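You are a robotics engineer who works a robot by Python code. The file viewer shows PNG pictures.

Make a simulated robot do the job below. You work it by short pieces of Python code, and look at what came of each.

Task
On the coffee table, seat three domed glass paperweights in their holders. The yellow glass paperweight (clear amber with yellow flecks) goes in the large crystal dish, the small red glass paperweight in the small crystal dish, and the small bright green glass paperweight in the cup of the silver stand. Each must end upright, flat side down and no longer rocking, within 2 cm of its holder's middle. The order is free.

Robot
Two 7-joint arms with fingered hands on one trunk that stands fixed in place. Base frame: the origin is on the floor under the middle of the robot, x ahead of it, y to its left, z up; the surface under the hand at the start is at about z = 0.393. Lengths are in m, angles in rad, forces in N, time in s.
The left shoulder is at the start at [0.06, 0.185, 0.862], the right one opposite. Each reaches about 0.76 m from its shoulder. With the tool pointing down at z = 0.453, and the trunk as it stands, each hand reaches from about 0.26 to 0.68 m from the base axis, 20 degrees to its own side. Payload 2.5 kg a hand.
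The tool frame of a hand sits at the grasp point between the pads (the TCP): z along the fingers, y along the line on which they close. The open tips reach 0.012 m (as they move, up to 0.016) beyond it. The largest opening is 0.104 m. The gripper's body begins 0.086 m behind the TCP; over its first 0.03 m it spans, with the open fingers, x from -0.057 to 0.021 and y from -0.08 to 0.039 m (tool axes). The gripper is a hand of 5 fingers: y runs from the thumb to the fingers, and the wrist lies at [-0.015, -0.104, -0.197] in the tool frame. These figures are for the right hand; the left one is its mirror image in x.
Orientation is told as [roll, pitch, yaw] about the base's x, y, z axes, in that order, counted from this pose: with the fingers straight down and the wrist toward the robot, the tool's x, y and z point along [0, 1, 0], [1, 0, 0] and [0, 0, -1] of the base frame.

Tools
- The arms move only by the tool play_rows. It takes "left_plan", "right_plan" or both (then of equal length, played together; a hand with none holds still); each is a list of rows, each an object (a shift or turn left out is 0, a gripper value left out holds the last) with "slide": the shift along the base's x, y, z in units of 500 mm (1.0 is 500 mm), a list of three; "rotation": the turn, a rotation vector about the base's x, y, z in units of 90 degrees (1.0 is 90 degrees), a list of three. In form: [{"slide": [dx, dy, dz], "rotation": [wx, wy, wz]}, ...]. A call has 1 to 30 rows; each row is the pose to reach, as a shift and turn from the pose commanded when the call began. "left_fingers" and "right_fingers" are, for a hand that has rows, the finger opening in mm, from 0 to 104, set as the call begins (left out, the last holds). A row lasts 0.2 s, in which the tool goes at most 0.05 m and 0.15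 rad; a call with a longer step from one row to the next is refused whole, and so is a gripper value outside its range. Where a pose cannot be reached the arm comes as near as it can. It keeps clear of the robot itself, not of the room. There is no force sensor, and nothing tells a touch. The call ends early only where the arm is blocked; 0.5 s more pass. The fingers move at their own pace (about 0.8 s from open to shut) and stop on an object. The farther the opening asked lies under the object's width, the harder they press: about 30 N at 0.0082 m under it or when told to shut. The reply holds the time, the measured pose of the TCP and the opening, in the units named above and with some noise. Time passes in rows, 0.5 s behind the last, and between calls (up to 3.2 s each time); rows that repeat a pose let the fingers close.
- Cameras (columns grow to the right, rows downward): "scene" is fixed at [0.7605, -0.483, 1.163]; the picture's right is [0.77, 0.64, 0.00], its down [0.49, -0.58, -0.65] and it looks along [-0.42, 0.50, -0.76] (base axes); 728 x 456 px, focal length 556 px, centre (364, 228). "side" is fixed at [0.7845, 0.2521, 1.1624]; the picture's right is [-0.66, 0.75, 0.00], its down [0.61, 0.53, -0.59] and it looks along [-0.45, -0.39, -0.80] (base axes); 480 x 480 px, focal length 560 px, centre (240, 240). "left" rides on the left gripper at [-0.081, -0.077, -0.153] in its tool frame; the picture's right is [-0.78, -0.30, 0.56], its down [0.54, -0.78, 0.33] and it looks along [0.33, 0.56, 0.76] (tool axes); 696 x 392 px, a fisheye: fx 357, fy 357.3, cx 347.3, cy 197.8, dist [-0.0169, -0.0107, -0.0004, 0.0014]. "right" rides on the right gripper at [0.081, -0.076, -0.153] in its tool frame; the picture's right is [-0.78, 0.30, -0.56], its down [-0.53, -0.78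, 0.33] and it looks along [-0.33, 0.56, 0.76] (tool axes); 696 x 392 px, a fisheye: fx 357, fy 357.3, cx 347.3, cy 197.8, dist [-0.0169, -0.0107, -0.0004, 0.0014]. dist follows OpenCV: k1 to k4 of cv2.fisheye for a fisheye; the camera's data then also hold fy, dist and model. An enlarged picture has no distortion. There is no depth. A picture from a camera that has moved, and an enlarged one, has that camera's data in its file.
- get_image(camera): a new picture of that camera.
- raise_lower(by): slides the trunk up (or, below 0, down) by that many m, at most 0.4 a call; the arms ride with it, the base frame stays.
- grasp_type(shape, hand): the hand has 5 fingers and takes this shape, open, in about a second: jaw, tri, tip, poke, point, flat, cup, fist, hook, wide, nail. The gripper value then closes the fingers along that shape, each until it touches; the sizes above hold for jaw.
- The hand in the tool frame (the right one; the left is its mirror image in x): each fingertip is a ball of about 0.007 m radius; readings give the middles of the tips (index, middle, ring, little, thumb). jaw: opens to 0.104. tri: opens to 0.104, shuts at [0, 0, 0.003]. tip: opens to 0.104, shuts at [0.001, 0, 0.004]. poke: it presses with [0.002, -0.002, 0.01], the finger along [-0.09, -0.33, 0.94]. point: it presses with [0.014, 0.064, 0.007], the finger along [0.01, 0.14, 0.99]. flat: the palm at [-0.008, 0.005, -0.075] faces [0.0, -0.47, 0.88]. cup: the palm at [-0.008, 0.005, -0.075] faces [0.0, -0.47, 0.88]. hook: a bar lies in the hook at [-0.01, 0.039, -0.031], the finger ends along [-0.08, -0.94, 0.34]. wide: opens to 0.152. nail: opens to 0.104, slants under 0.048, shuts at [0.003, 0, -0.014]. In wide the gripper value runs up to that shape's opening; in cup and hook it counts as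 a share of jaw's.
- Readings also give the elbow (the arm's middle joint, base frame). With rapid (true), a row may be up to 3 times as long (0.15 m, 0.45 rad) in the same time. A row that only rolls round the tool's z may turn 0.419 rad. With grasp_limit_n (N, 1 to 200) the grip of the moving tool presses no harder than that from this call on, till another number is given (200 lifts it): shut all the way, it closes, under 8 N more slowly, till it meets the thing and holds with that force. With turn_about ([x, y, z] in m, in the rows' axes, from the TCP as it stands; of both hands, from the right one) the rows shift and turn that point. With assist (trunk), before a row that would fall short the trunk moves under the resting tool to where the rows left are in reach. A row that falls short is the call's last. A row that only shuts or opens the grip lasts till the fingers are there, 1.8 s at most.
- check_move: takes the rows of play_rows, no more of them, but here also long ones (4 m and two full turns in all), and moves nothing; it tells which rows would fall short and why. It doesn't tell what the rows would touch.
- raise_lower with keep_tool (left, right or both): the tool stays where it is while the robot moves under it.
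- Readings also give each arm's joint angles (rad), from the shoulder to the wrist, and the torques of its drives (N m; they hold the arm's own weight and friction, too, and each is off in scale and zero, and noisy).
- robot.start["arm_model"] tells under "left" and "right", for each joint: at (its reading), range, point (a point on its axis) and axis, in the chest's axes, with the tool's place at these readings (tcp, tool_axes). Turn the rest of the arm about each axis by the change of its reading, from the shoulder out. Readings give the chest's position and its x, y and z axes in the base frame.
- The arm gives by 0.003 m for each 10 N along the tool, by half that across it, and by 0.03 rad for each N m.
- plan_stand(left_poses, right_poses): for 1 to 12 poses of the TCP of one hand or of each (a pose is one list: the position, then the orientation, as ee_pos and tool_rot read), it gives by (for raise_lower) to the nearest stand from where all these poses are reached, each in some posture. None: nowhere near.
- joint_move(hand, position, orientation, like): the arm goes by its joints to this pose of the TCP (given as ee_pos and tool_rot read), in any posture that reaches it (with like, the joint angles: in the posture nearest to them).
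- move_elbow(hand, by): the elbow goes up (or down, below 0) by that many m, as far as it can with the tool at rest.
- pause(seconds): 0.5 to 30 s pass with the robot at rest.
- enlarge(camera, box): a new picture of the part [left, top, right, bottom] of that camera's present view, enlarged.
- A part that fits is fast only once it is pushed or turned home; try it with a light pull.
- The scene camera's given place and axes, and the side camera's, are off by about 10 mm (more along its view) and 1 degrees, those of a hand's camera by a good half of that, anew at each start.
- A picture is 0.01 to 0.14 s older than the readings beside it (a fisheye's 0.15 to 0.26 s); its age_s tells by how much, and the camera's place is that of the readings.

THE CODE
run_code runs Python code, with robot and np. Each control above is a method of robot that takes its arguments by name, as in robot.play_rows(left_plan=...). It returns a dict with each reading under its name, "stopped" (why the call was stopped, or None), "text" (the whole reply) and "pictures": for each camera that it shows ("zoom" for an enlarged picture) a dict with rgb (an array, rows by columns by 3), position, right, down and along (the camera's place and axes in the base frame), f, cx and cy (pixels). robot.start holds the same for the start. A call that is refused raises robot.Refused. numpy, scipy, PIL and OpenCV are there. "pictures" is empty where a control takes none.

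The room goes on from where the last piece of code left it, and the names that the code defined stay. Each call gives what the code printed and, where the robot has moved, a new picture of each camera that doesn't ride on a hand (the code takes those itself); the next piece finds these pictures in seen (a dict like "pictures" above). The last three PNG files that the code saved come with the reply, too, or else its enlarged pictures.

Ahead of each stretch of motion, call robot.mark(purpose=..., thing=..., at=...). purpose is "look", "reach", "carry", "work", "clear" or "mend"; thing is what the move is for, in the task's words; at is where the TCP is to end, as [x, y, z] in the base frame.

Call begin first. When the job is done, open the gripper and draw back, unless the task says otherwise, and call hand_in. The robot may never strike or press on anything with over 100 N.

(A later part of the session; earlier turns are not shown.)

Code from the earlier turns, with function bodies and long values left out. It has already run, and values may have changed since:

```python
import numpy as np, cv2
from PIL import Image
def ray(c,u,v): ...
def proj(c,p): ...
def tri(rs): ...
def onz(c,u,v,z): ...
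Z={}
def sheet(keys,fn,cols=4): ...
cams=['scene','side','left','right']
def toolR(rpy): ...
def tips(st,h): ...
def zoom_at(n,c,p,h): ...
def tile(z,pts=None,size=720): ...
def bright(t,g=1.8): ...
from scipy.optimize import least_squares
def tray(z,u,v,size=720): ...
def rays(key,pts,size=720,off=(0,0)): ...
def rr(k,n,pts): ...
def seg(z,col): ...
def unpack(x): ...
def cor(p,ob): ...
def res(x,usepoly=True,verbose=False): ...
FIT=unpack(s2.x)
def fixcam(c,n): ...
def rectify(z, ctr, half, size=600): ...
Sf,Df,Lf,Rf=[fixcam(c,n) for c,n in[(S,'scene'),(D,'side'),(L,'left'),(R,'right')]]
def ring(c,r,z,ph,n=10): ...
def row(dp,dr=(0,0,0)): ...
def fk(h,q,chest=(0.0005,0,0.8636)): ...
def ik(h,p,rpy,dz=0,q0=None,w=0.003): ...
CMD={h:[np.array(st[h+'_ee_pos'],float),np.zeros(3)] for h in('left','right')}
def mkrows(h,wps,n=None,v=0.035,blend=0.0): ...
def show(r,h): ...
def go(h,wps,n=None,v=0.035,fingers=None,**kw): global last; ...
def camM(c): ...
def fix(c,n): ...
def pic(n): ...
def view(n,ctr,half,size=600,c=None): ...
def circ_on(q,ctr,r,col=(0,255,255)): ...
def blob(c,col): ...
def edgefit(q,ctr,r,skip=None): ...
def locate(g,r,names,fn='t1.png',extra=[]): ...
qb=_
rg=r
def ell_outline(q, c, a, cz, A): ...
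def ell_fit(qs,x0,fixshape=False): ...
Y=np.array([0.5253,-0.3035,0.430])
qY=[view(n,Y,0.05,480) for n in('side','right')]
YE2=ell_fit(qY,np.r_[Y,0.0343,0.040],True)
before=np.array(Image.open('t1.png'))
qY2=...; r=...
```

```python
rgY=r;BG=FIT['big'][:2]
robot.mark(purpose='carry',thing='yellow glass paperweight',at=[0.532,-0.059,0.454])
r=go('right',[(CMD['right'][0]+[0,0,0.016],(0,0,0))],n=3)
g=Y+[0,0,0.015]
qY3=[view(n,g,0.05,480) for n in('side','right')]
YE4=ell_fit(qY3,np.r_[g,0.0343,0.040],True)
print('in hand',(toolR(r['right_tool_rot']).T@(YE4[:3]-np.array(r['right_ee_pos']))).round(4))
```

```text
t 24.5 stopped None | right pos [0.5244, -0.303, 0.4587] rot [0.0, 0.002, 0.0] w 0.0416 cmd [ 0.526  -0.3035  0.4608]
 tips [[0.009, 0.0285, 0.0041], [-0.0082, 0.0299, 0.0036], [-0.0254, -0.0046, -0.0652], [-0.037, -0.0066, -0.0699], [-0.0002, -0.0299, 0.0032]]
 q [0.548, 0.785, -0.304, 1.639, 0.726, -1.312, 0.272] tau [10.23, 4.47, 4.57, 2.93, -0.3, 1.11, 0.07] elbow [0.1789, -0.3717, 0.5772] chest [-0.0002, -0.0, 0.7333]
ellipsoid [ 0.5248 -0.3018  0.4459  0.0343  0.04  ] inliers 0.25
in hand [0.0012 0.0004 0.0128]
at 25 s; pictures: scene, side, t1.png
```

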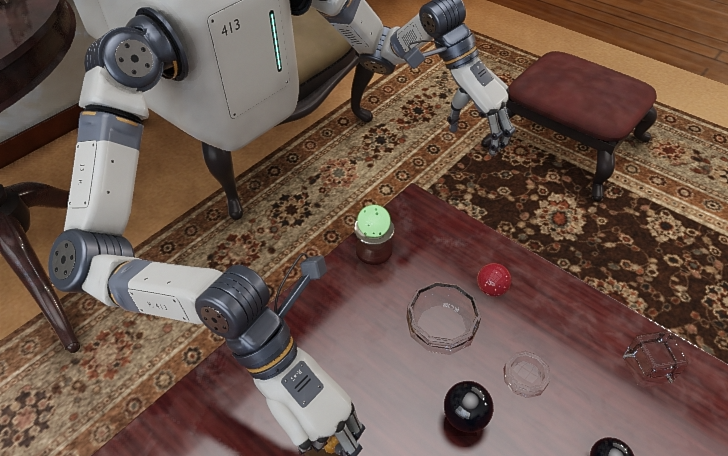

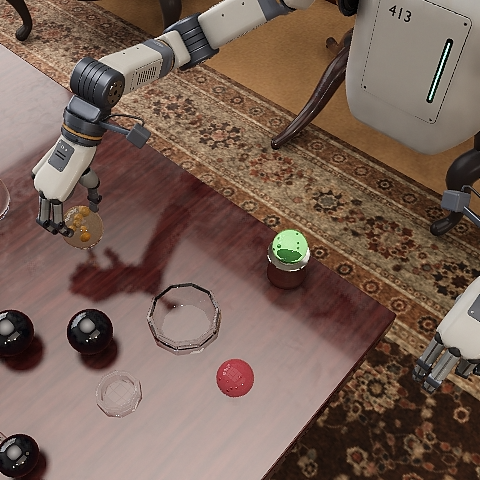

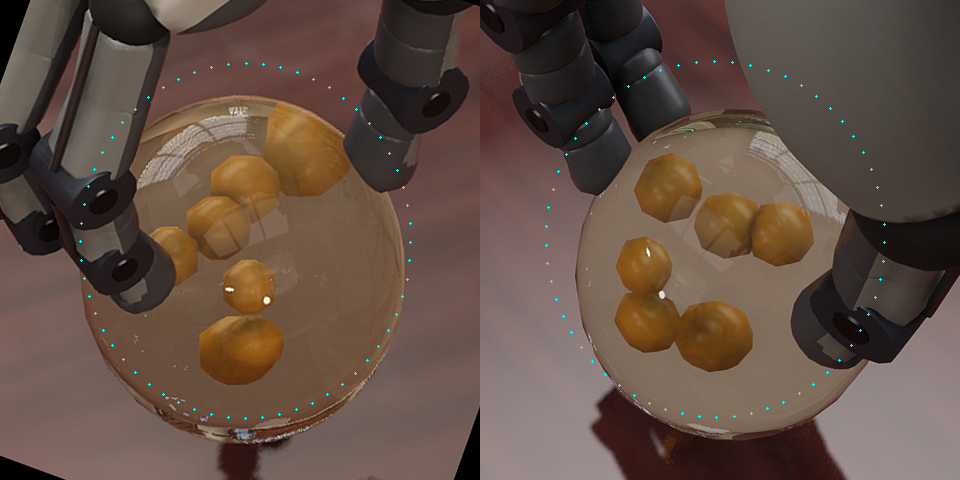

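```python
g=Y+[0,0,0.004]
qY3=[view(n,g,0.05,480) for n in('side','right')]
YE4=ell_fit(qY3,np.r_[g,0.0343,0.040],True)
Image.fromarray(np.vstack([np.array(Image.open('t1.png')),np.hstack([qY2[0]['rgb'],qY2[1]['rgb']])])).save('t1.png')
r0=robot.get_image(camera='right');print(r0['text'])
```

```text
ellipsoid [ 0.5231 -0.3069  0.4304  0.0343  0.04  ] inliers 0.52
taken
at 25 s; pictures: t1.png
```

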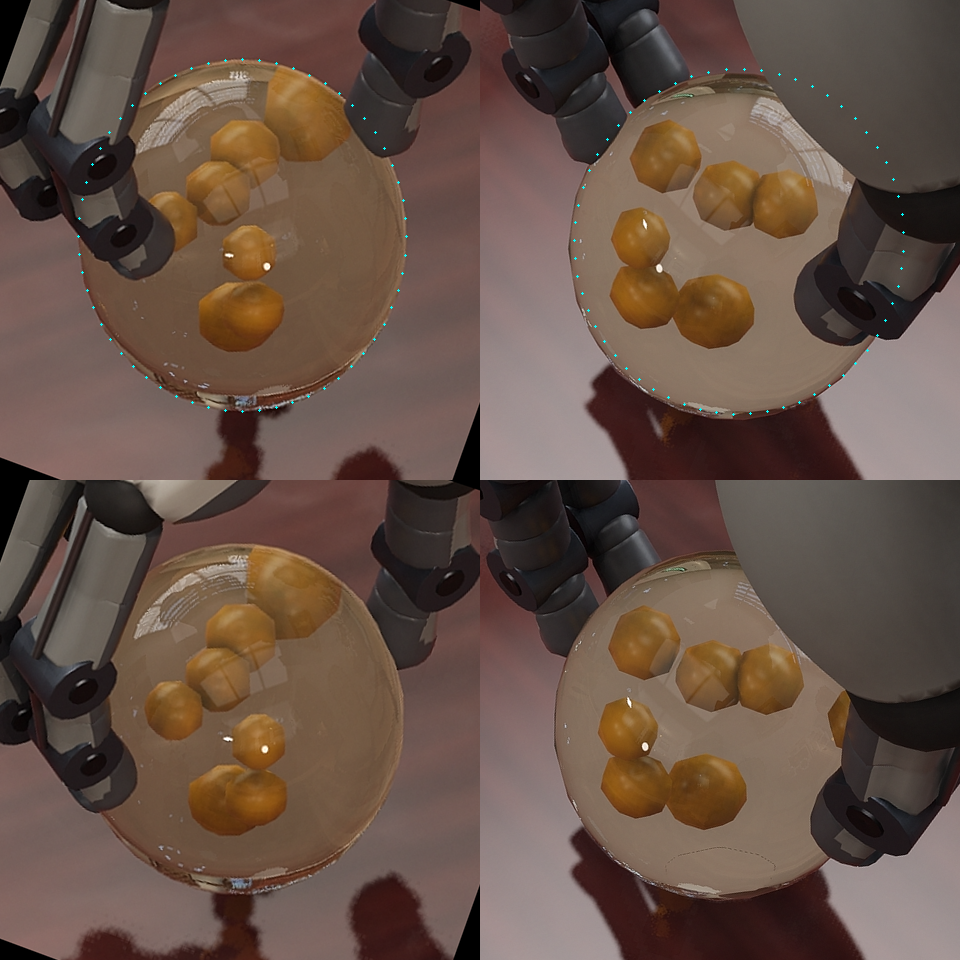

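```python
def tipover(q,rd,h,rad=0.007):
    im=q['rgb'].copy()
    for i in(0,1,4):
        t=tips(rd,h)[i];u,v=proj(q,t);rp=q['f']*rad/np.linalg.norm(t-q['position'])
        cv2.circle(im,(int(u),int(v)),int(rp),(0,255,255),1);cv2.circle(im,(int(u),int(v)),2,(0,255,255),-1)
    return im
top=np.hstack([cv2.resize(tipover(q,rgY,'right'),(720,720)) for q in qY2])
qq=[view(n,Y+[0,0,0.015],0.055,720) for n in('side','right')]
bot=np.hstack([tipover(q,r,'right') for q in qq])
Image.fromarray(np.vstack([top,bot])).save('t1.png')
Image.fromarray(np.hstack([tipover(q,rg,'left') for q in qb])).save('t2.png')
print(rgY['text'])
```

```text
clock: 23.4
left_ee_pos: [0.3697, 0.2608, 0.4863]
left_tool_rot: [0.001, -0.001, 0.0]
left_width: 0.0774
left_shape: tri
left_fingertips: [[-0.0085, 0.0454, 0.0032], [0.009, 0.0446, 0.004], [0.0251, -0.0061, -0.0547], [0.0366, -0.0076, -0.0614], [0.0002, -0.046, 0.0028]]
left_joint angles: [-0.003, 0.614, 0.218, 2.398, 0.627, -1.719, 0.312]
left_joint torques: [4.33, 3.82, 1.72, 3.14, -0.14, 0.7, 0.13]
left_elbow: [0.0822, 0.3444, 0.5137]
right_ee_pos: [0.525, -0.3004, 0.4444]
right_tool_rot: [0.0, 0.0, 0.002]
right_width: 0.0541
right_shape: tri
right_fingertips: [[0.0085, 0.0353, 0.0041], [-0.0094, 0.0349, 0.0038], [-0.0248, -0.0073, -0.0601], [-0.0365, -0.0076, -0.0657], [-0.0002, -0.0342, 0.0028]]
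right_joint angles: [0.525, 0.773, -0.312, 1.616, 0.71, -1.271, 0.265]
right_joint torques: [7.66, 4.54, 3.29, 1.91, -0.21, 0.68, 0.0]
right_elbow: [0.1784, -0.3698, 0.5698]
right joints allow a turn about the tool's z of: [2.269, -1.396]
trunk travel left (down, up): [-0.127, 0.813]
chest position: [-0.0004, 0.0001, 0.7333]
chest axes: [[1.0, 0.0, 0.0001], [0.0, 1.0, -0.0001], [-0.0001, 0.0001, 1.0]]
at 25 s; pictures: t1.png, t2.png
```

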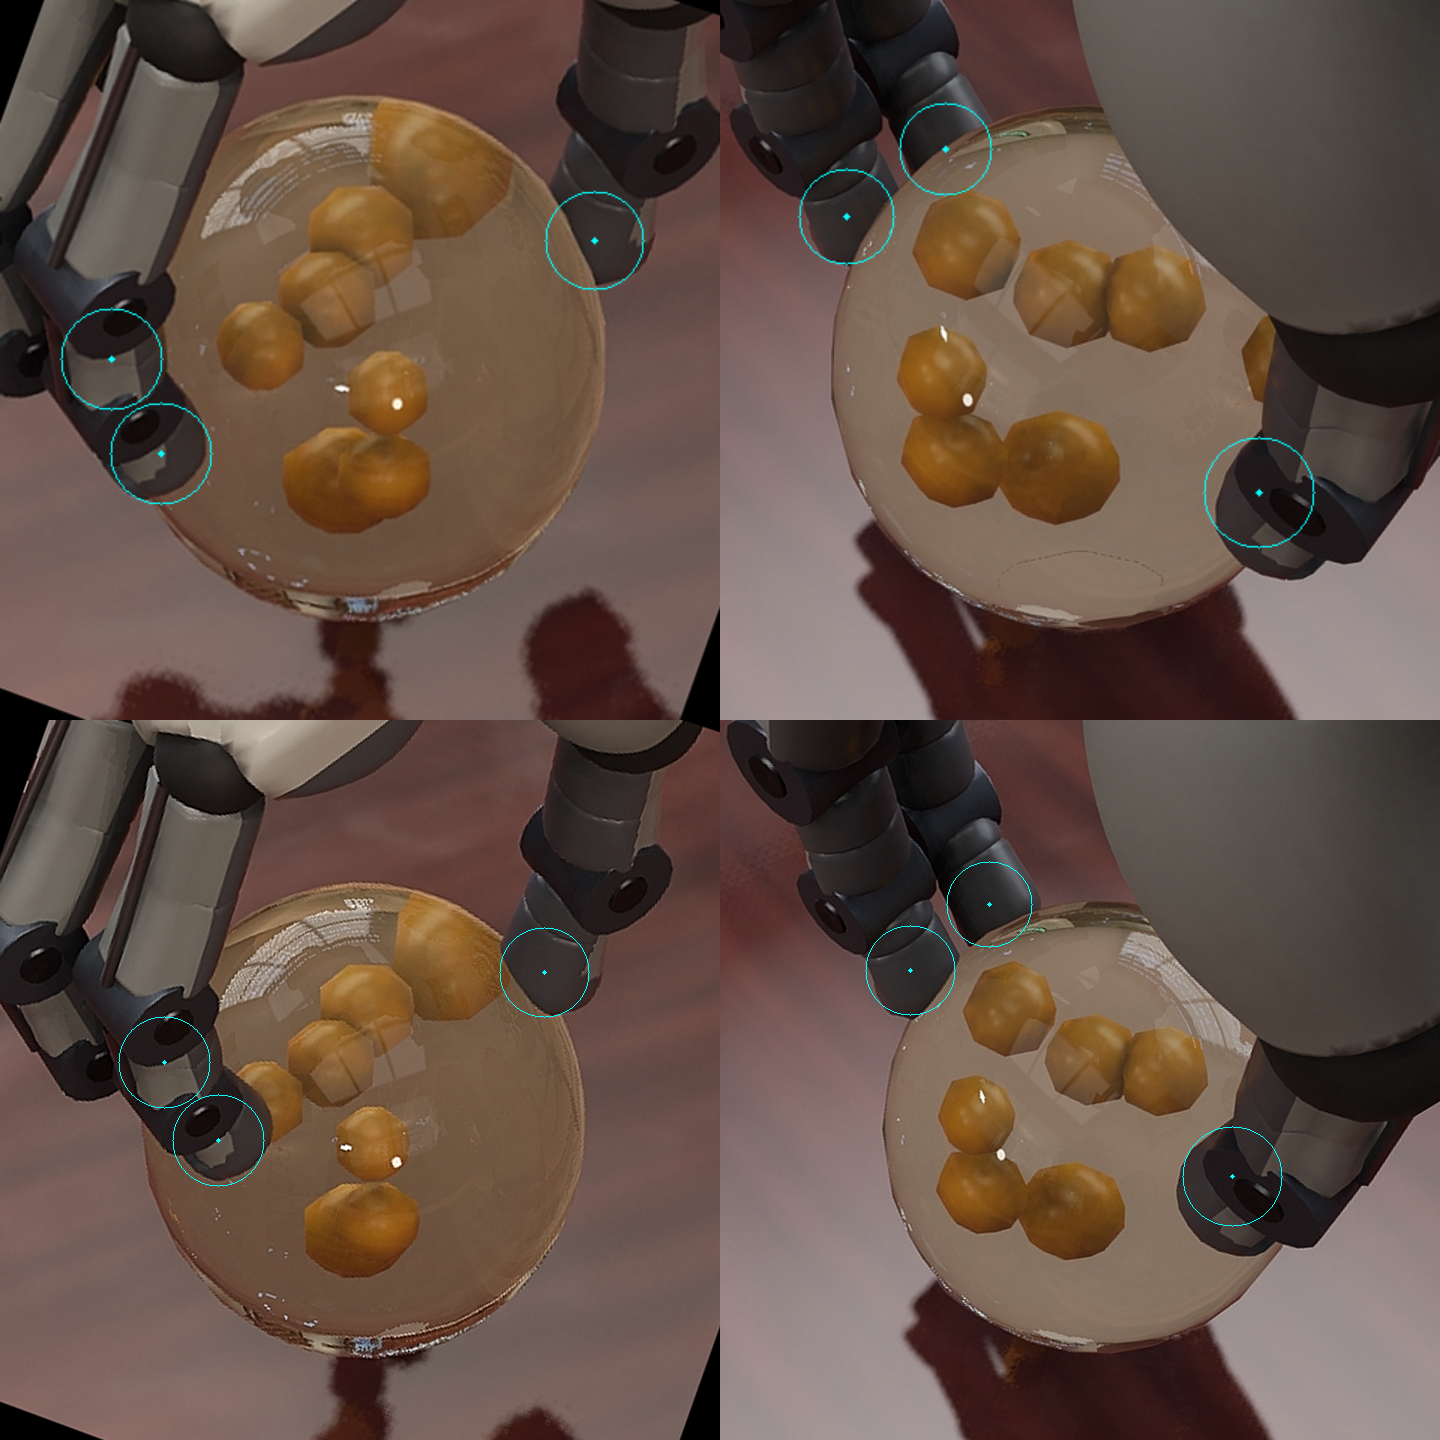

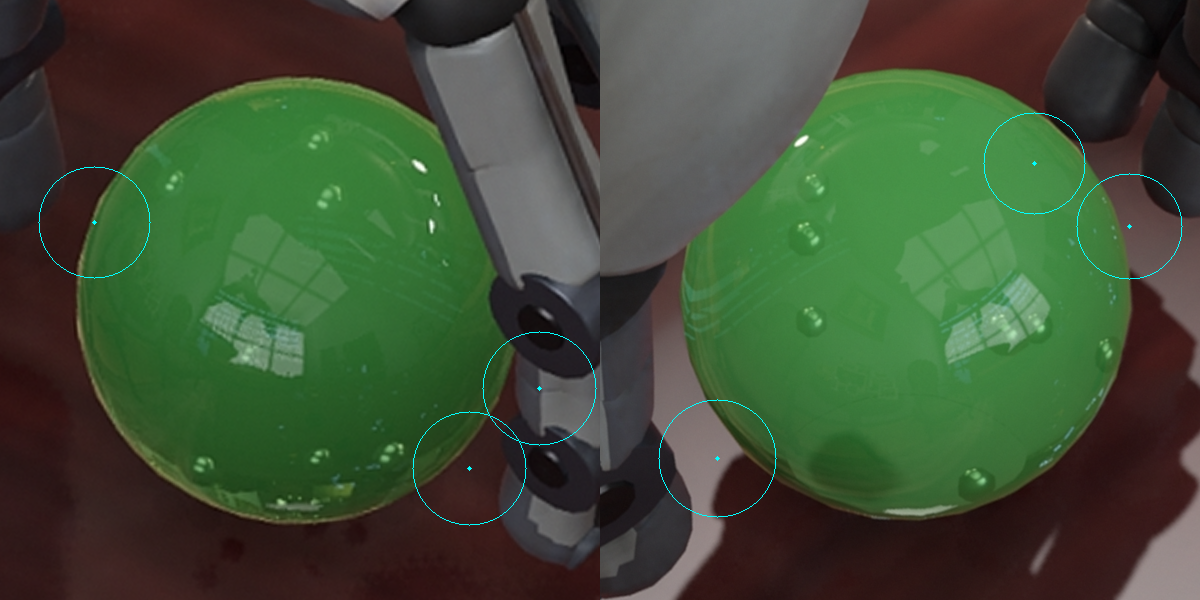

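```python
z0=fixcam(Z['yellow','side'],'side');z1=fix(robot.enlarge(camera='side',box=[43,194,123,274])['pictures']['zoom'],'side')
s0=fixcam(Z['yellow','scene'],'scene');s1=fix(robot.enlarge(camera='scene',box=[289,380,369,456])['pictures']['zoom'],'scene')
def grid(t):
    t=t.copy()
    for i in range(0,720,60): t[i,::4]=255;t[::4,i]=255
    return t
Image.fromarray(np.vstack([np.hstack([grid(tile(z0)),grid(tile(z1))]),np.hstack([grid(tile(s0)),grid(tile(s1))])])).save('t1.png')
```

```text
at 25 s; pictures: t1.png
```

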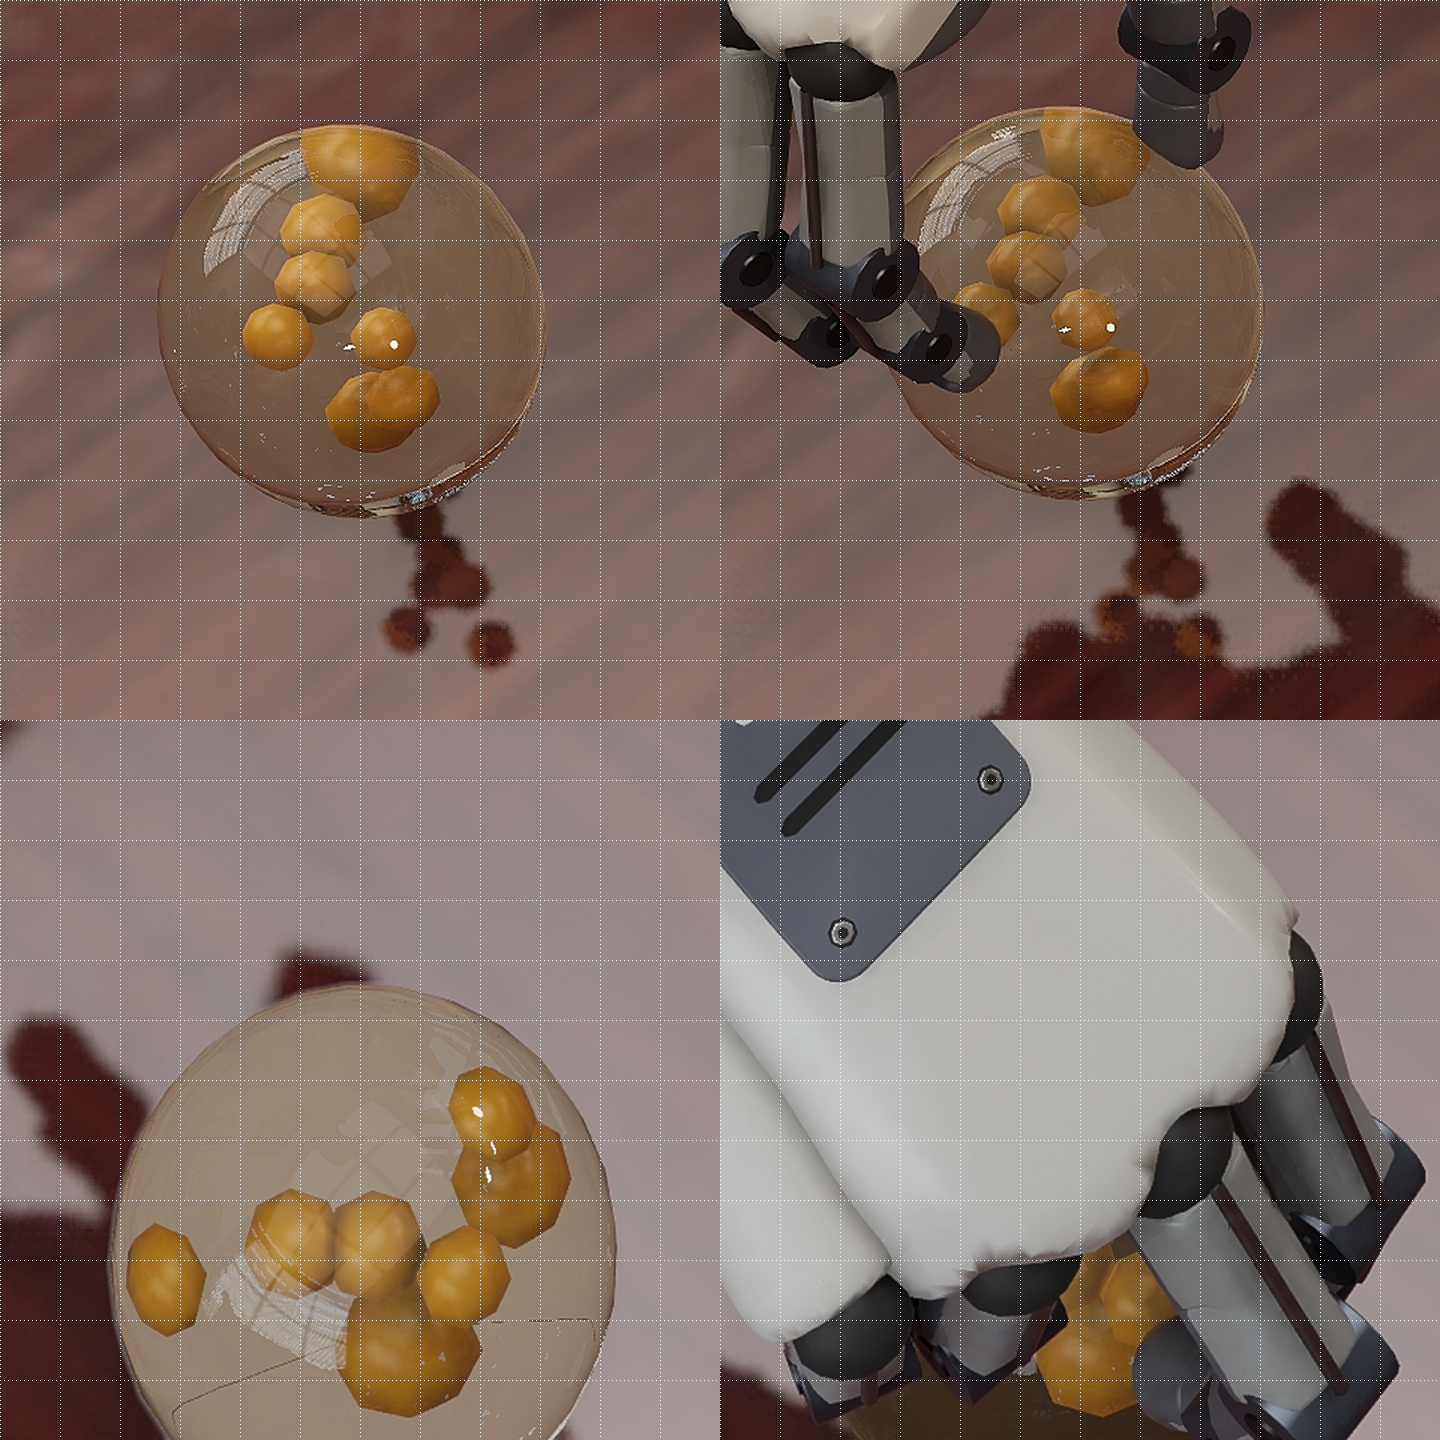

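```python
CMD['right'][0]=CMD['right'][0]+[-0.0013,0.0005,-0.0011]
robot.mark(purpose='mend',thing='yellow glass paperweight',at=[0.5245,-0.306,0.436])
rows,Q=mkrows('right',[((0.5245,-0.306,0.4357),(0,0,0))],4)
r=robot.play_rows(right_plan=[row((0,0,-0.001))]+rows+[rows[-1]],right_fingers=86);CMD['right']=[Q[-1,:3].copy(),Q[-1,3:].copy()];show(r,'right')
g=np.array([0.524,-0.3065,0.430])
qY4=[view(n,g,0.05,480) for n in('side','right')]
YE5=ell_fit(qY4,np.r_[g,0.0343,0.040],True)
Image.fromarray(np.vstack([np.array(Image.open('t1.png')),np.hstack([qY[0]['rgb'],qY[1]['rgb']])])).save('t1.png')
```

```text
t 26.1 stopped None | right pos [0.5261, -0.3067, 0.4352] rot [0.0, 0.0, 0.0] w 0.085 cmd [ 0.5245 -0.306   0.4357]
 tips [[0.0094, 0.0491, 0.0035], [-0.0083, 0.0498, 0.0042], [-0.0249, -0.0072, -0.0562], [-0.0369, -0.008, -0.062], [0.0001, -0.0512, 0.0024]]
 q [0.508, 0.773, -0.311, 1.595, 0.71, -1.241, 0.251] tau [7.85, 5.02, 3.76, 2.53, -0.17, 0.68, 0.06] elbow [0.1741, -0.3686, 0.5684] chest [-0.0004, 0.0001, 0.7333]
ellipsoid [ 0.5224 -0.3049  0.4288  0.0343  0.04  ] inliers 0.45
at 26 s; pictures: scene, side, t1.png
```

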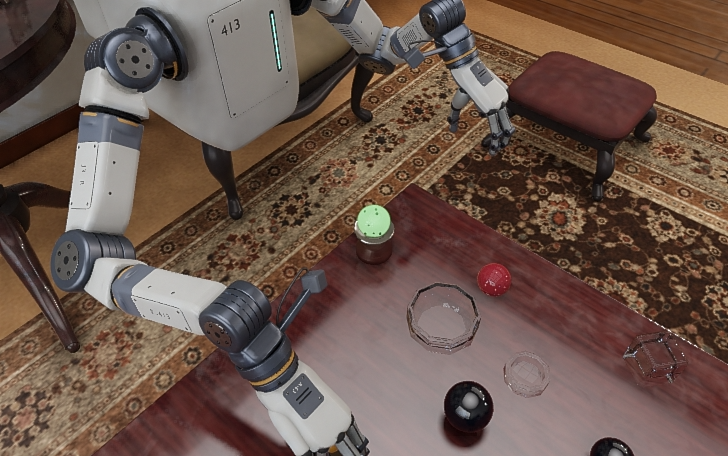

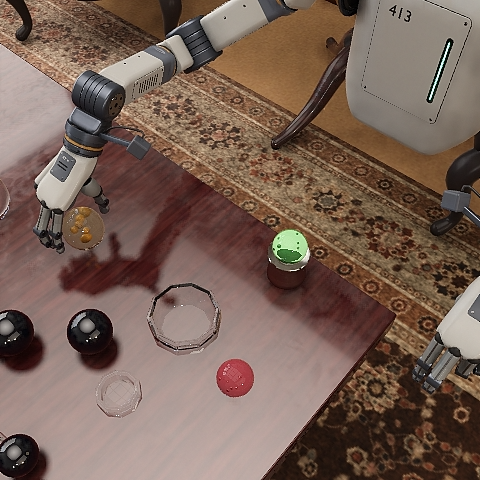

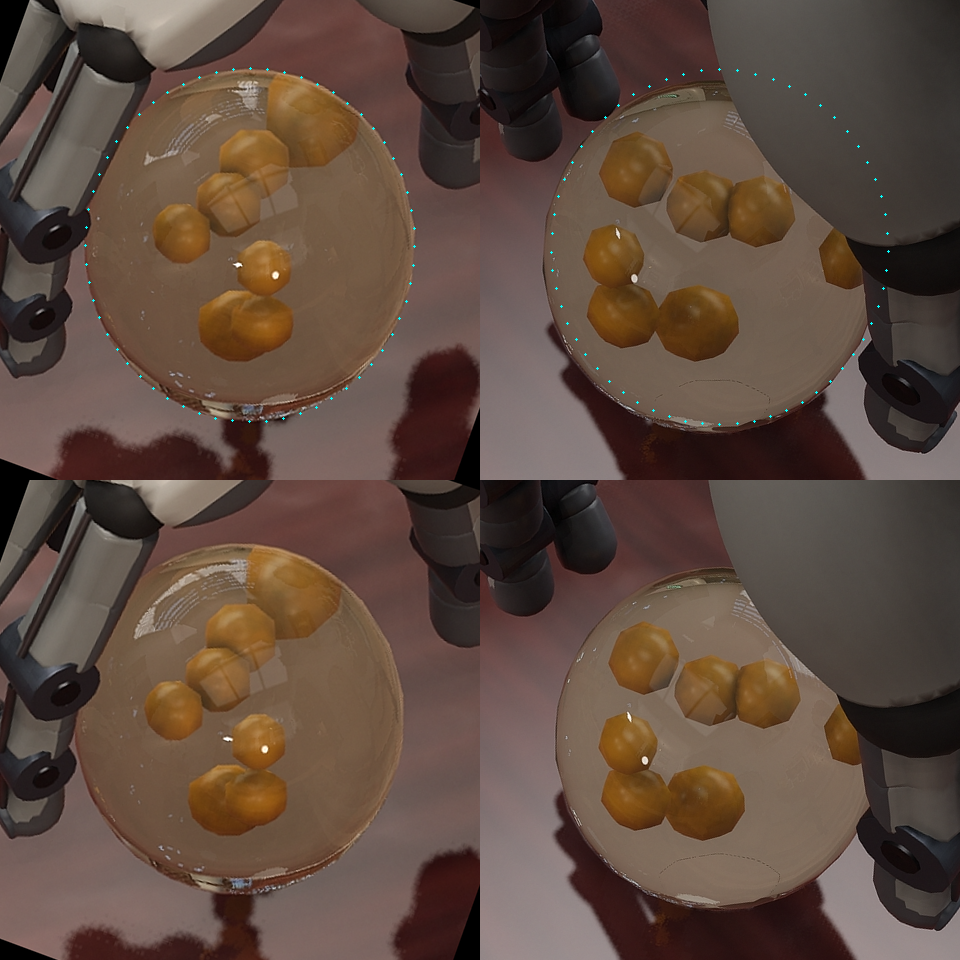

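```python
Y=onz(qY4[0],250,245,0.430);print(Y.round(4))
r=go('right',[((Y[0]+0.0005,Y[1]-0.0003,0.4357),(0,0,0))],n=2,fingers=0,grasp_limit_n=25)
if r['right_width']>0.066 or True:
    r=robot.play_rows(right_plan=[row((0,0,0))]);show(r,'right')
rgY=r
qa=[view(n,Y,0.05,480) for n in('side','right')]
robot.mark(purpose='carry',thing='yellow glass paperweight',at=[0.532,-0.060,0.445])
r=go('right',[(CMD['right'][0]+[0,0,0.016],(0,0,0))],n=3)
g=Y+[0,0,0.015]
qb=[view(n,g,0.05,480) for n in('side','right')]
Image.fromarray(np.vstack([np.hstack([q['rgb'] for q in qa]),np.hstack([q['rgb'] for q in qb])])).save('t1.png')
```

```text
[ 0.5227 -0.3044  0.43  ]
t 27.6 stopped None | right pos [0.5224, -0.304, 0.436] rot [0.0, 0.002, 0.0] w 0.061 cmd [ 0.5232 -0.3047  0.4357]
 tips [[0.0102, 0.0367, 0.004], [-0.0076, 0.0359, 0.004], [-0.0251, -0.0066, -0.0568], [-0.0364, -0.0077, -0.0623], [-0.0002, -0.0384, 0.0037]]
 q [0.501, 0.777, -0.307, 1.611, 0.709, -1.248, 0.26] tau [8.12, 4.96, 3.63, 2.72, -0.01, 0.78, 0.02] elbow [0.1711, -0.3728, 0.5718] chest [-0.0004, 0.0001, 0.7333]
t 28.3 stopped None | right pos [0.5222, -0.304, 0.4363] rot [0.0, 0.004, 0.001] w 0.0556 cmd [ 0.5232 -0.3047  0.4357]
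 tips [[0.0081, 0.0365, 0.0043], [-0.0076, 0.0359, 0.004], [-0.0247, -0.0071, -0.0632], [-0.0365, -0.0072, -0.0675], [-0.0002, -0.0384, 0.0037]]
 q [0.503, 0.777, -0.309, 1.611, 0.71, -1.251, 0.26] tau [8.95, 4.66, 3.92, 2.27, -0.2, 0.99, 0.05] elbow [0.1729, -0.3702, 0.5702] chest [-0.0004, 0.0001, 0.7333]
t 29.4 stopped None | right pos [0.5241, -0.3059, 0.4529] rot [-0.002, 0.002, 0.001] w 0.0544 cmd [ 0.5232 -0.3047  0.4517]
 tips [[0.0086, 0.036, 0.0035], [-0.0076, 0.0359, 0.004], [-0.0243, -0.0035, -0.0648], [-0.0373, -0.0046, -0.0705], [-0.0002, -0.0384, 0.0037]]
 q [0.532, 0.785, -0.302, 1.63, 0.724, -1.292, 0.265] tau [10.08, 5.16, 5.07, 3.04, -0.2, 1.29, 0.06] elbow [0.176, -0.3743, 0.5748] chest [-0.0002, -0.0, 0.7333]
at 29 s; pictures: scene, side, t1.png
```

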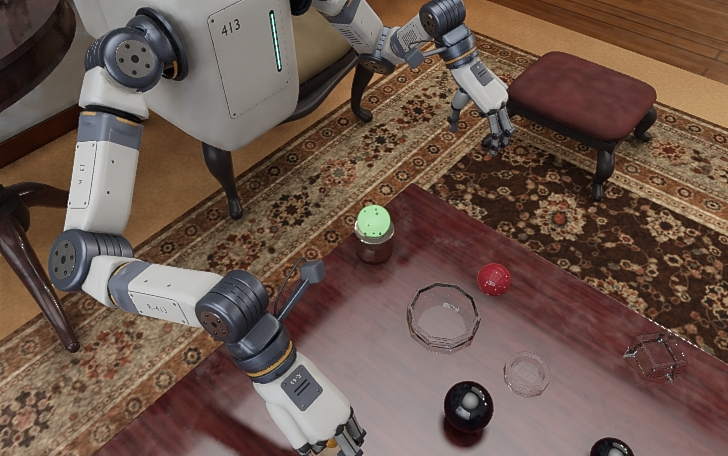

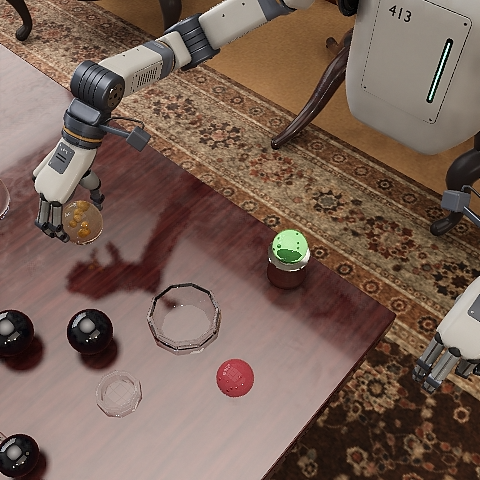

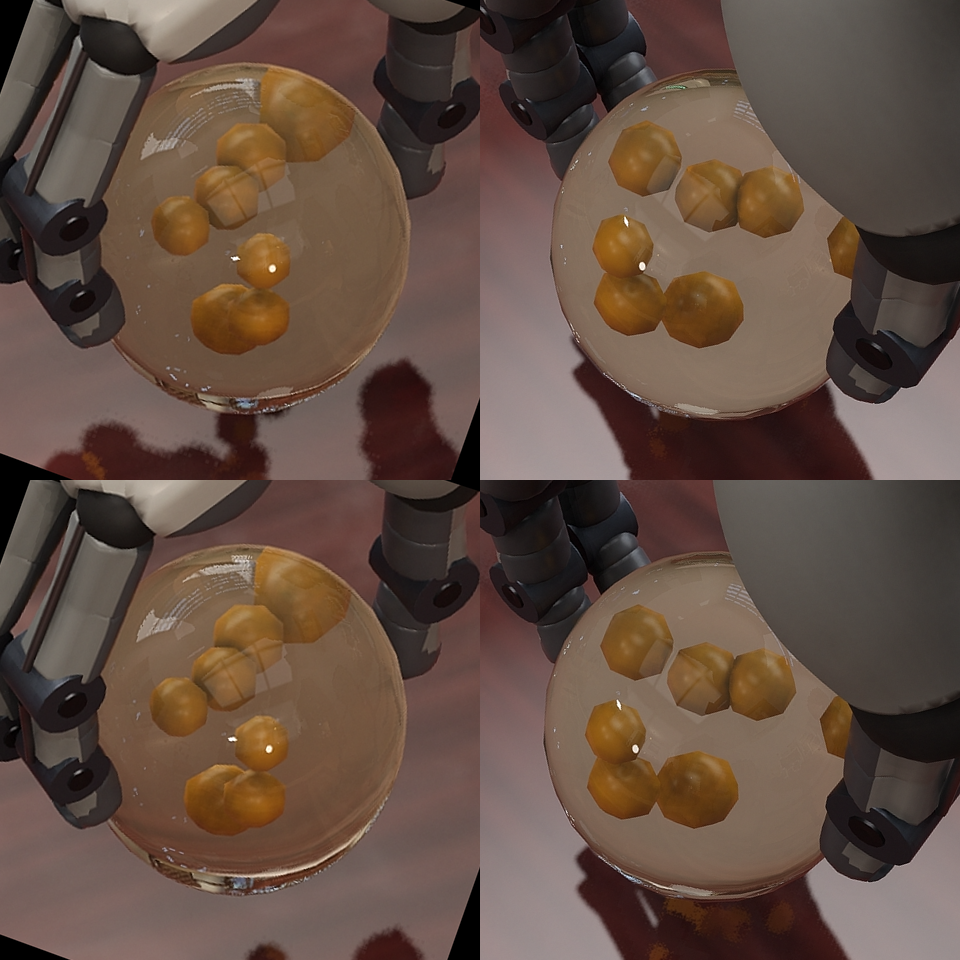

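```python
r=go('right',[((0.524,-0.285,0.488),(0,0,0)),((0.528,-0.20,0.513),(0,0,-0.03)),((0.532,-0.10,0.513),(0,0,-0.07)),((BG[0]+0.0003,BG[1]-0.002,0.497),(0,0,-0.09)),((BG[0]+0.0003,BG[1],0.474),(0,0,-0.09))],n=15)
g=CMD['right'][0]+[0,0,-0.0065]
def dishover(q,name,keys_=('rim','belly')):
    im=q['rgb'].copy()
    for k in keys_:
        for u,v in proj(q,ring(FIT[name],*FIT[name+k],FIT[name][2])): cv2.circle(im,(int(u),int(v)),2,(255,255,0),-1)
    return im
def elldots(im,q,c):
    for u,v in ell_outline(q,np.array(c),0.0343,0.040,None)[::6]: cv2.circle(im,(int(u),int(v)),1,(0,255,255),-1)
    return im
qs=[view(n,np.r_[BG,0.45],0.075,640) for n in('scene','side','right')]
Image.fromarray(np.hstack([elldots(dishover(q,'big'),q,g) for q in qs])).save('t2.png')
```

```text
t 32.8 stopped None | right pos [0.5354, -0.0607, 0.4738] rot [0.001, 0.006, -0.09] w 0.0544 cmd [ 0.5327 -0.0607  0.474 ]
 tips [[0.0086, 0.036, 0.0035], [-0.0076, 0.0359, 0.004], [-0.0243, -0.0035, -0.0648], [-0.0373, -0.0046, -0.0705], [0.0001, -0.0375, 0.0031]]
 q [0.817, 0.232, -0.73, 1.628, 0.251, -1.639, 0.791] tau [11.4, -0.36, 3.74, 3.71, -0.77, 1.01, 0.03] elbow [0.2656, -0.2329, 0.5584] chest [-0.0002, 0.0001, 0.7333]
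at 33 s; pictures: scene, side, t2.png
```

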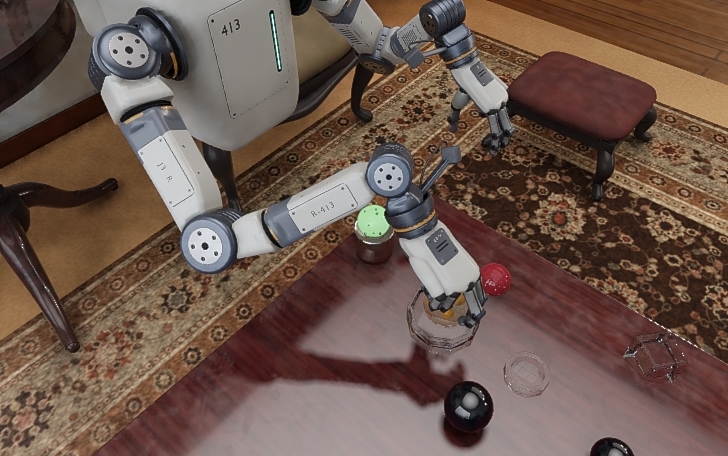

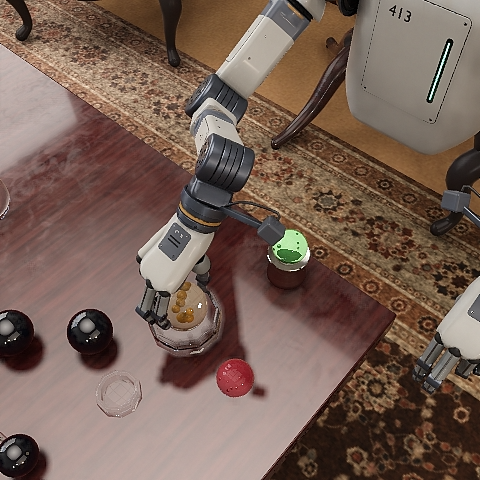

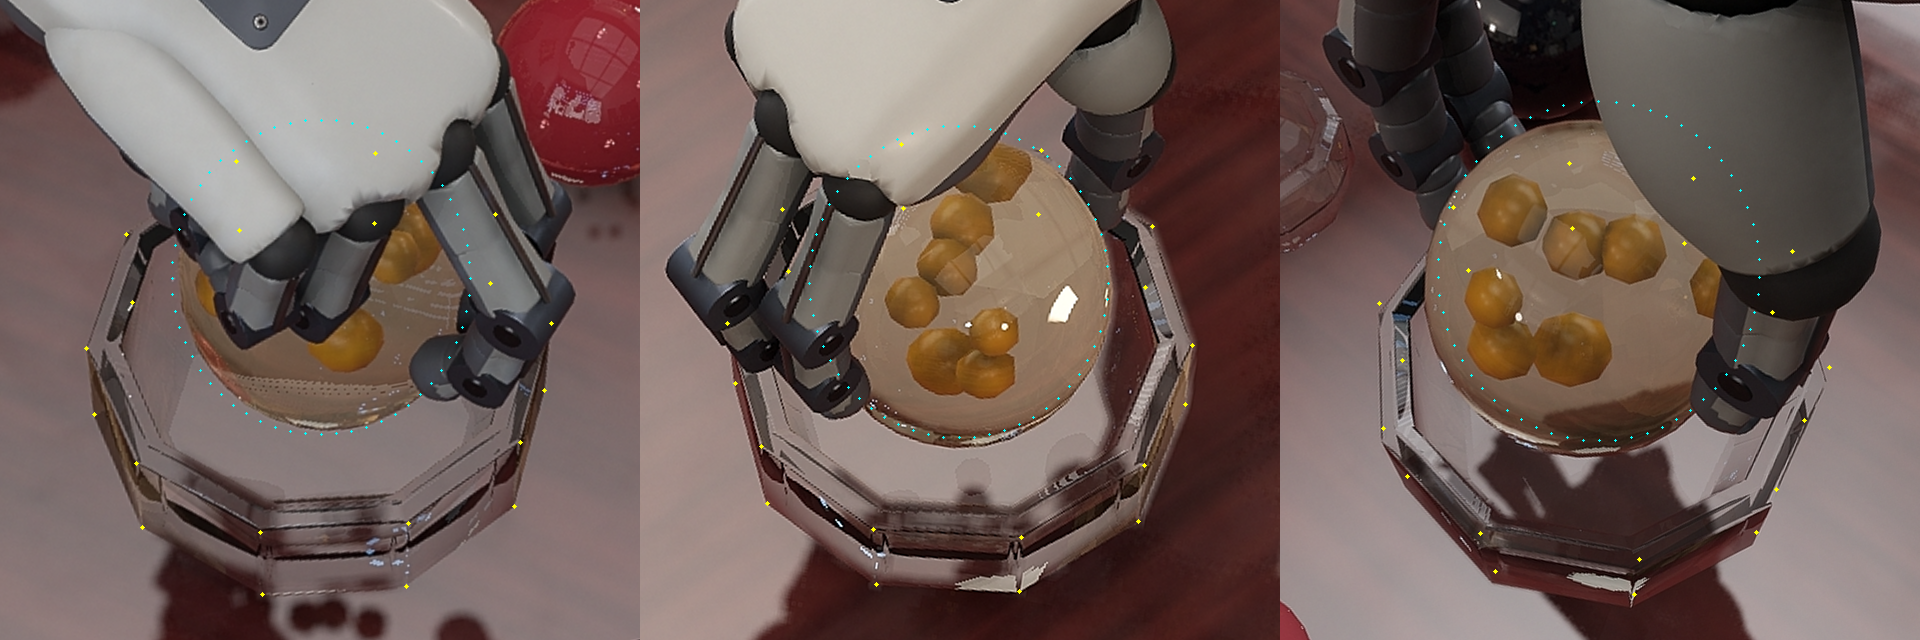

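```python
def fit_pts(obs_,x0,a=0.0343,cz=0.040):
    Sx=np.array([a,a,cz])
    def f(y):
        out=[]
        for q,pts in obs_:
            d=np.array([ray(q,*p_)[1] for p_ in pts])/Sx;d/=np.linalg.norm(d,axis=1)[:,None]
            out.append((np.linalg.norm(np.cross((q['position']-y)/Sx,d),axis=1)-1)*a)
        return np.concatenate(out)
    s=least_squares(f,x0,x_scale=0.001);return s.x,s.fun
y,e=fit_pts([(qs[0],[(182,280),(192,335),(235,398),(320,429),(390,412)]),(qs[1],[(1110-640,280),(1075-640,180),(1085-640,375),(965-640,446),(890-640,428),(1035-640,150)])],g)
print(y.round(4),e.round(4),'dish',BG.round(4))
y2,e=fit_pts([(qs[2],[(1426-1280,285),(1475-1280,165),(1570-1280,120),(1580-1280,456),(1470-1280,400),(1680-1280,428)])],g);print(y2.round(4),e.round(4))
print(tips(r,'right').round(4))
```

```text
[ 0.5335 -0.0588  0.4681] [-0.0007 -0.0001  0.0007  0.0002 -0.0004 -0.0002  0.0009 -0.0002  0.0004
  0.0005  0.0004] dish [ 0.5324 -0.0607]
[ 0.5325 -0.057   0.466 ] [ 0.0002  0.0002 -0.0003 -0.0001 -0.0003  0.0002]
[[ 0.572  -0.0554  0.4701]
 [ 0.5704 -0.0715  0.4696]
 [ 0.5301 -0.0847  0.5386]
 [ 0.5279 -0.0975  0.5443]
 [ 0.498  -0.0572  0.4709]]
at 33 s; pictures: none, as the robot has not moved
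```

```python
p=CMD['right'][0]+[-0.0013,-0.0017,0]
r=go('right',[(p+[0,0,-0.012],(0,0,-0.09)),(p+[0,0,-0.029],(0,0,-0.09))],n=7)
g=np.r_[BG,0.4387]
qs=[view(n,np.r_[BG,0.44],0.07,640) for n in('scene','side','right')]
Image.fromarray(np.hstack([elldots(dishover(q,'big'),q,g) for q in qs])).save('t2.png')
```

```text
t 34.6 stopped None | right pos [0.5326, -0.0626, 0.451] rot [-0.001, -0.009, -0.087] w 0.0537 cmd [ 0.5314 -0.0624  0.445 ]
 tips [[0.0086, 0.036, 0.0035], [-0.0084, 0.035, 0.0032], [-0.0243, -0.0035, -0.0648], [-0.0373, -0.0046, -0.0705], [0.0021, -0.039, 0.0029]]
 q [0.759, 0.248, -0.745, 1.623, 0.216, -1.569, 0.805] tau [7.46, 0.41, 2.05, 1.59, -0.45, 0.37, 0.09] elbow [0.2569, -0.2404, 0.5496] chest [-0.0006, 0.0001, 0.7334]
at 35 s; pictures: scene, side, t2.png
```

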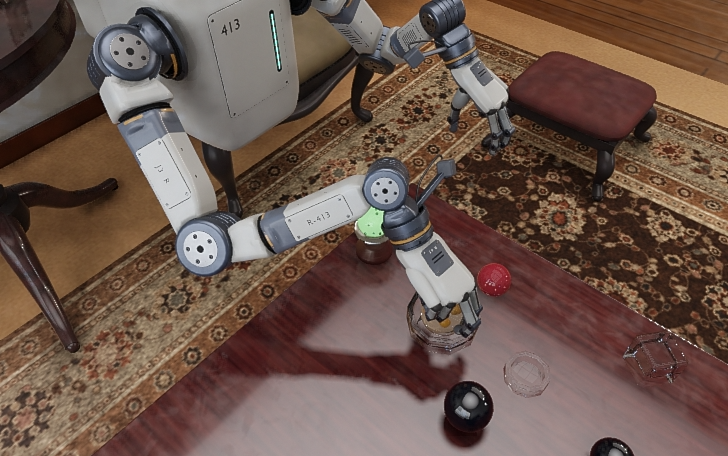

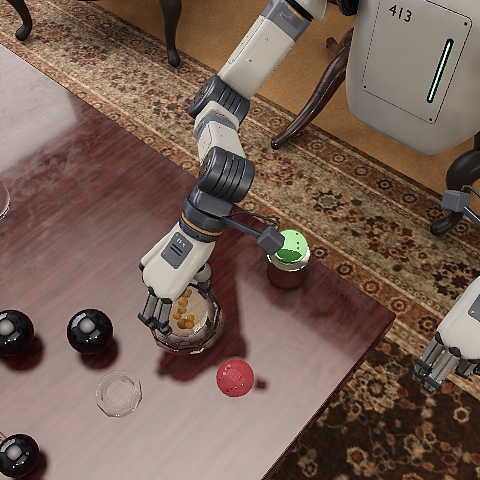

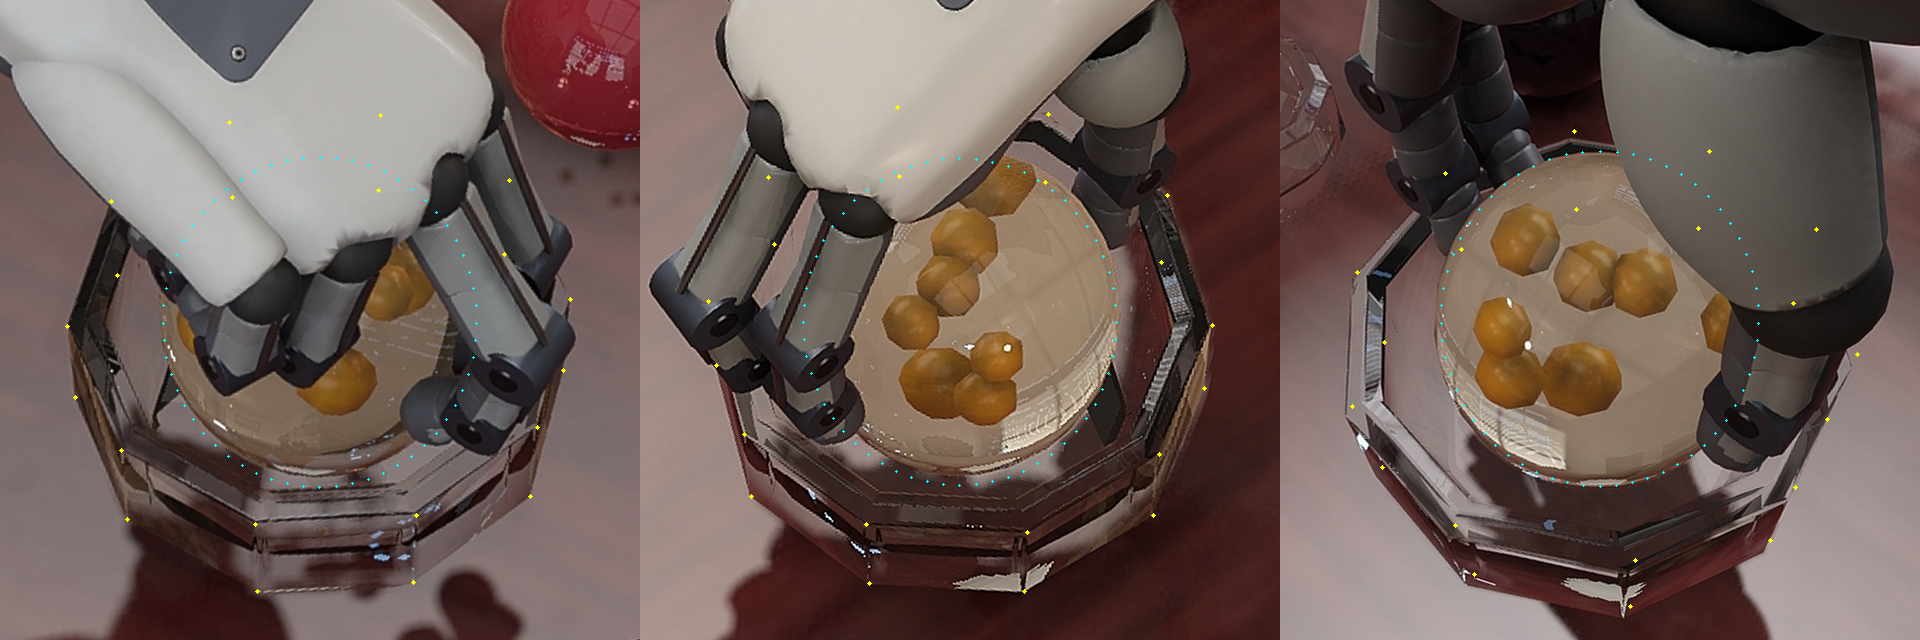

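```python
T=tips(r,'right');print(T.round(4))
def enh(im,g=1.6): return np.clip((im.astype(float)-im.mean())*g+125,0,255).astype(np.uint8)
ims=[]
for n,c in(('scene',(T[0]+T[1])/2+[0.008,0,0]),('side',(T[0]+T[1])/2+[0.008,0,0]),('left',np.r_[BG,0.435]),('side',T[4]+[-0.005,0,0]),('right',T[4]+[-0.005,0,0]),('right',(T[0]+T[1])/2+[0.008,0,0])):
    q=view(n,c,0.028 if n!='left' else 0.075,600);ims.append(enh(q['rgb']))
    if n=='left': qL=q
Image.fromarray(np.vstack([np.hstack(ims[:3]),np.hstack(ims[3:])])).save('t1.png')
ims=[]
for n in cams:
    q=rectify(fixcam(Z['big',n],n),np.r_[BG,0.42],0.062,720)
    g_=q['rgb'].astype(float);g_=np.clip((g_-cv2.GaussianBlur(g_,(0,0),30))*5+128,0,255).astype(np.uint8)
    for (rr_,zz),col in(((0.0379,0.4017),(0,255,255)),((0.034,0.407),(255,0,0))):
        for u,v in proj(q,ring(FIT['big'],rr_,zz,FIT['big'][2])): cv2.circle(g_,(int(u),int(v)),2,col,-1)
    ims.append(g_)
Image.fromarray(np.vstack([np.hstack(ims[:2]),np.hstack(ims[2:])])).save('t2.png')
```

```text
[[ 0.5692 -0.0572  0.4478]
 [ 0.5668 -0.074   0.4481]
 [ 0.5264 -0.0864  0.5158]
 [ 0.5242 -0.0992  0.5215]
 [ 0.494  -0.0571  0.4477]]
at 35 s; pictures: t1.png, t2.png
```

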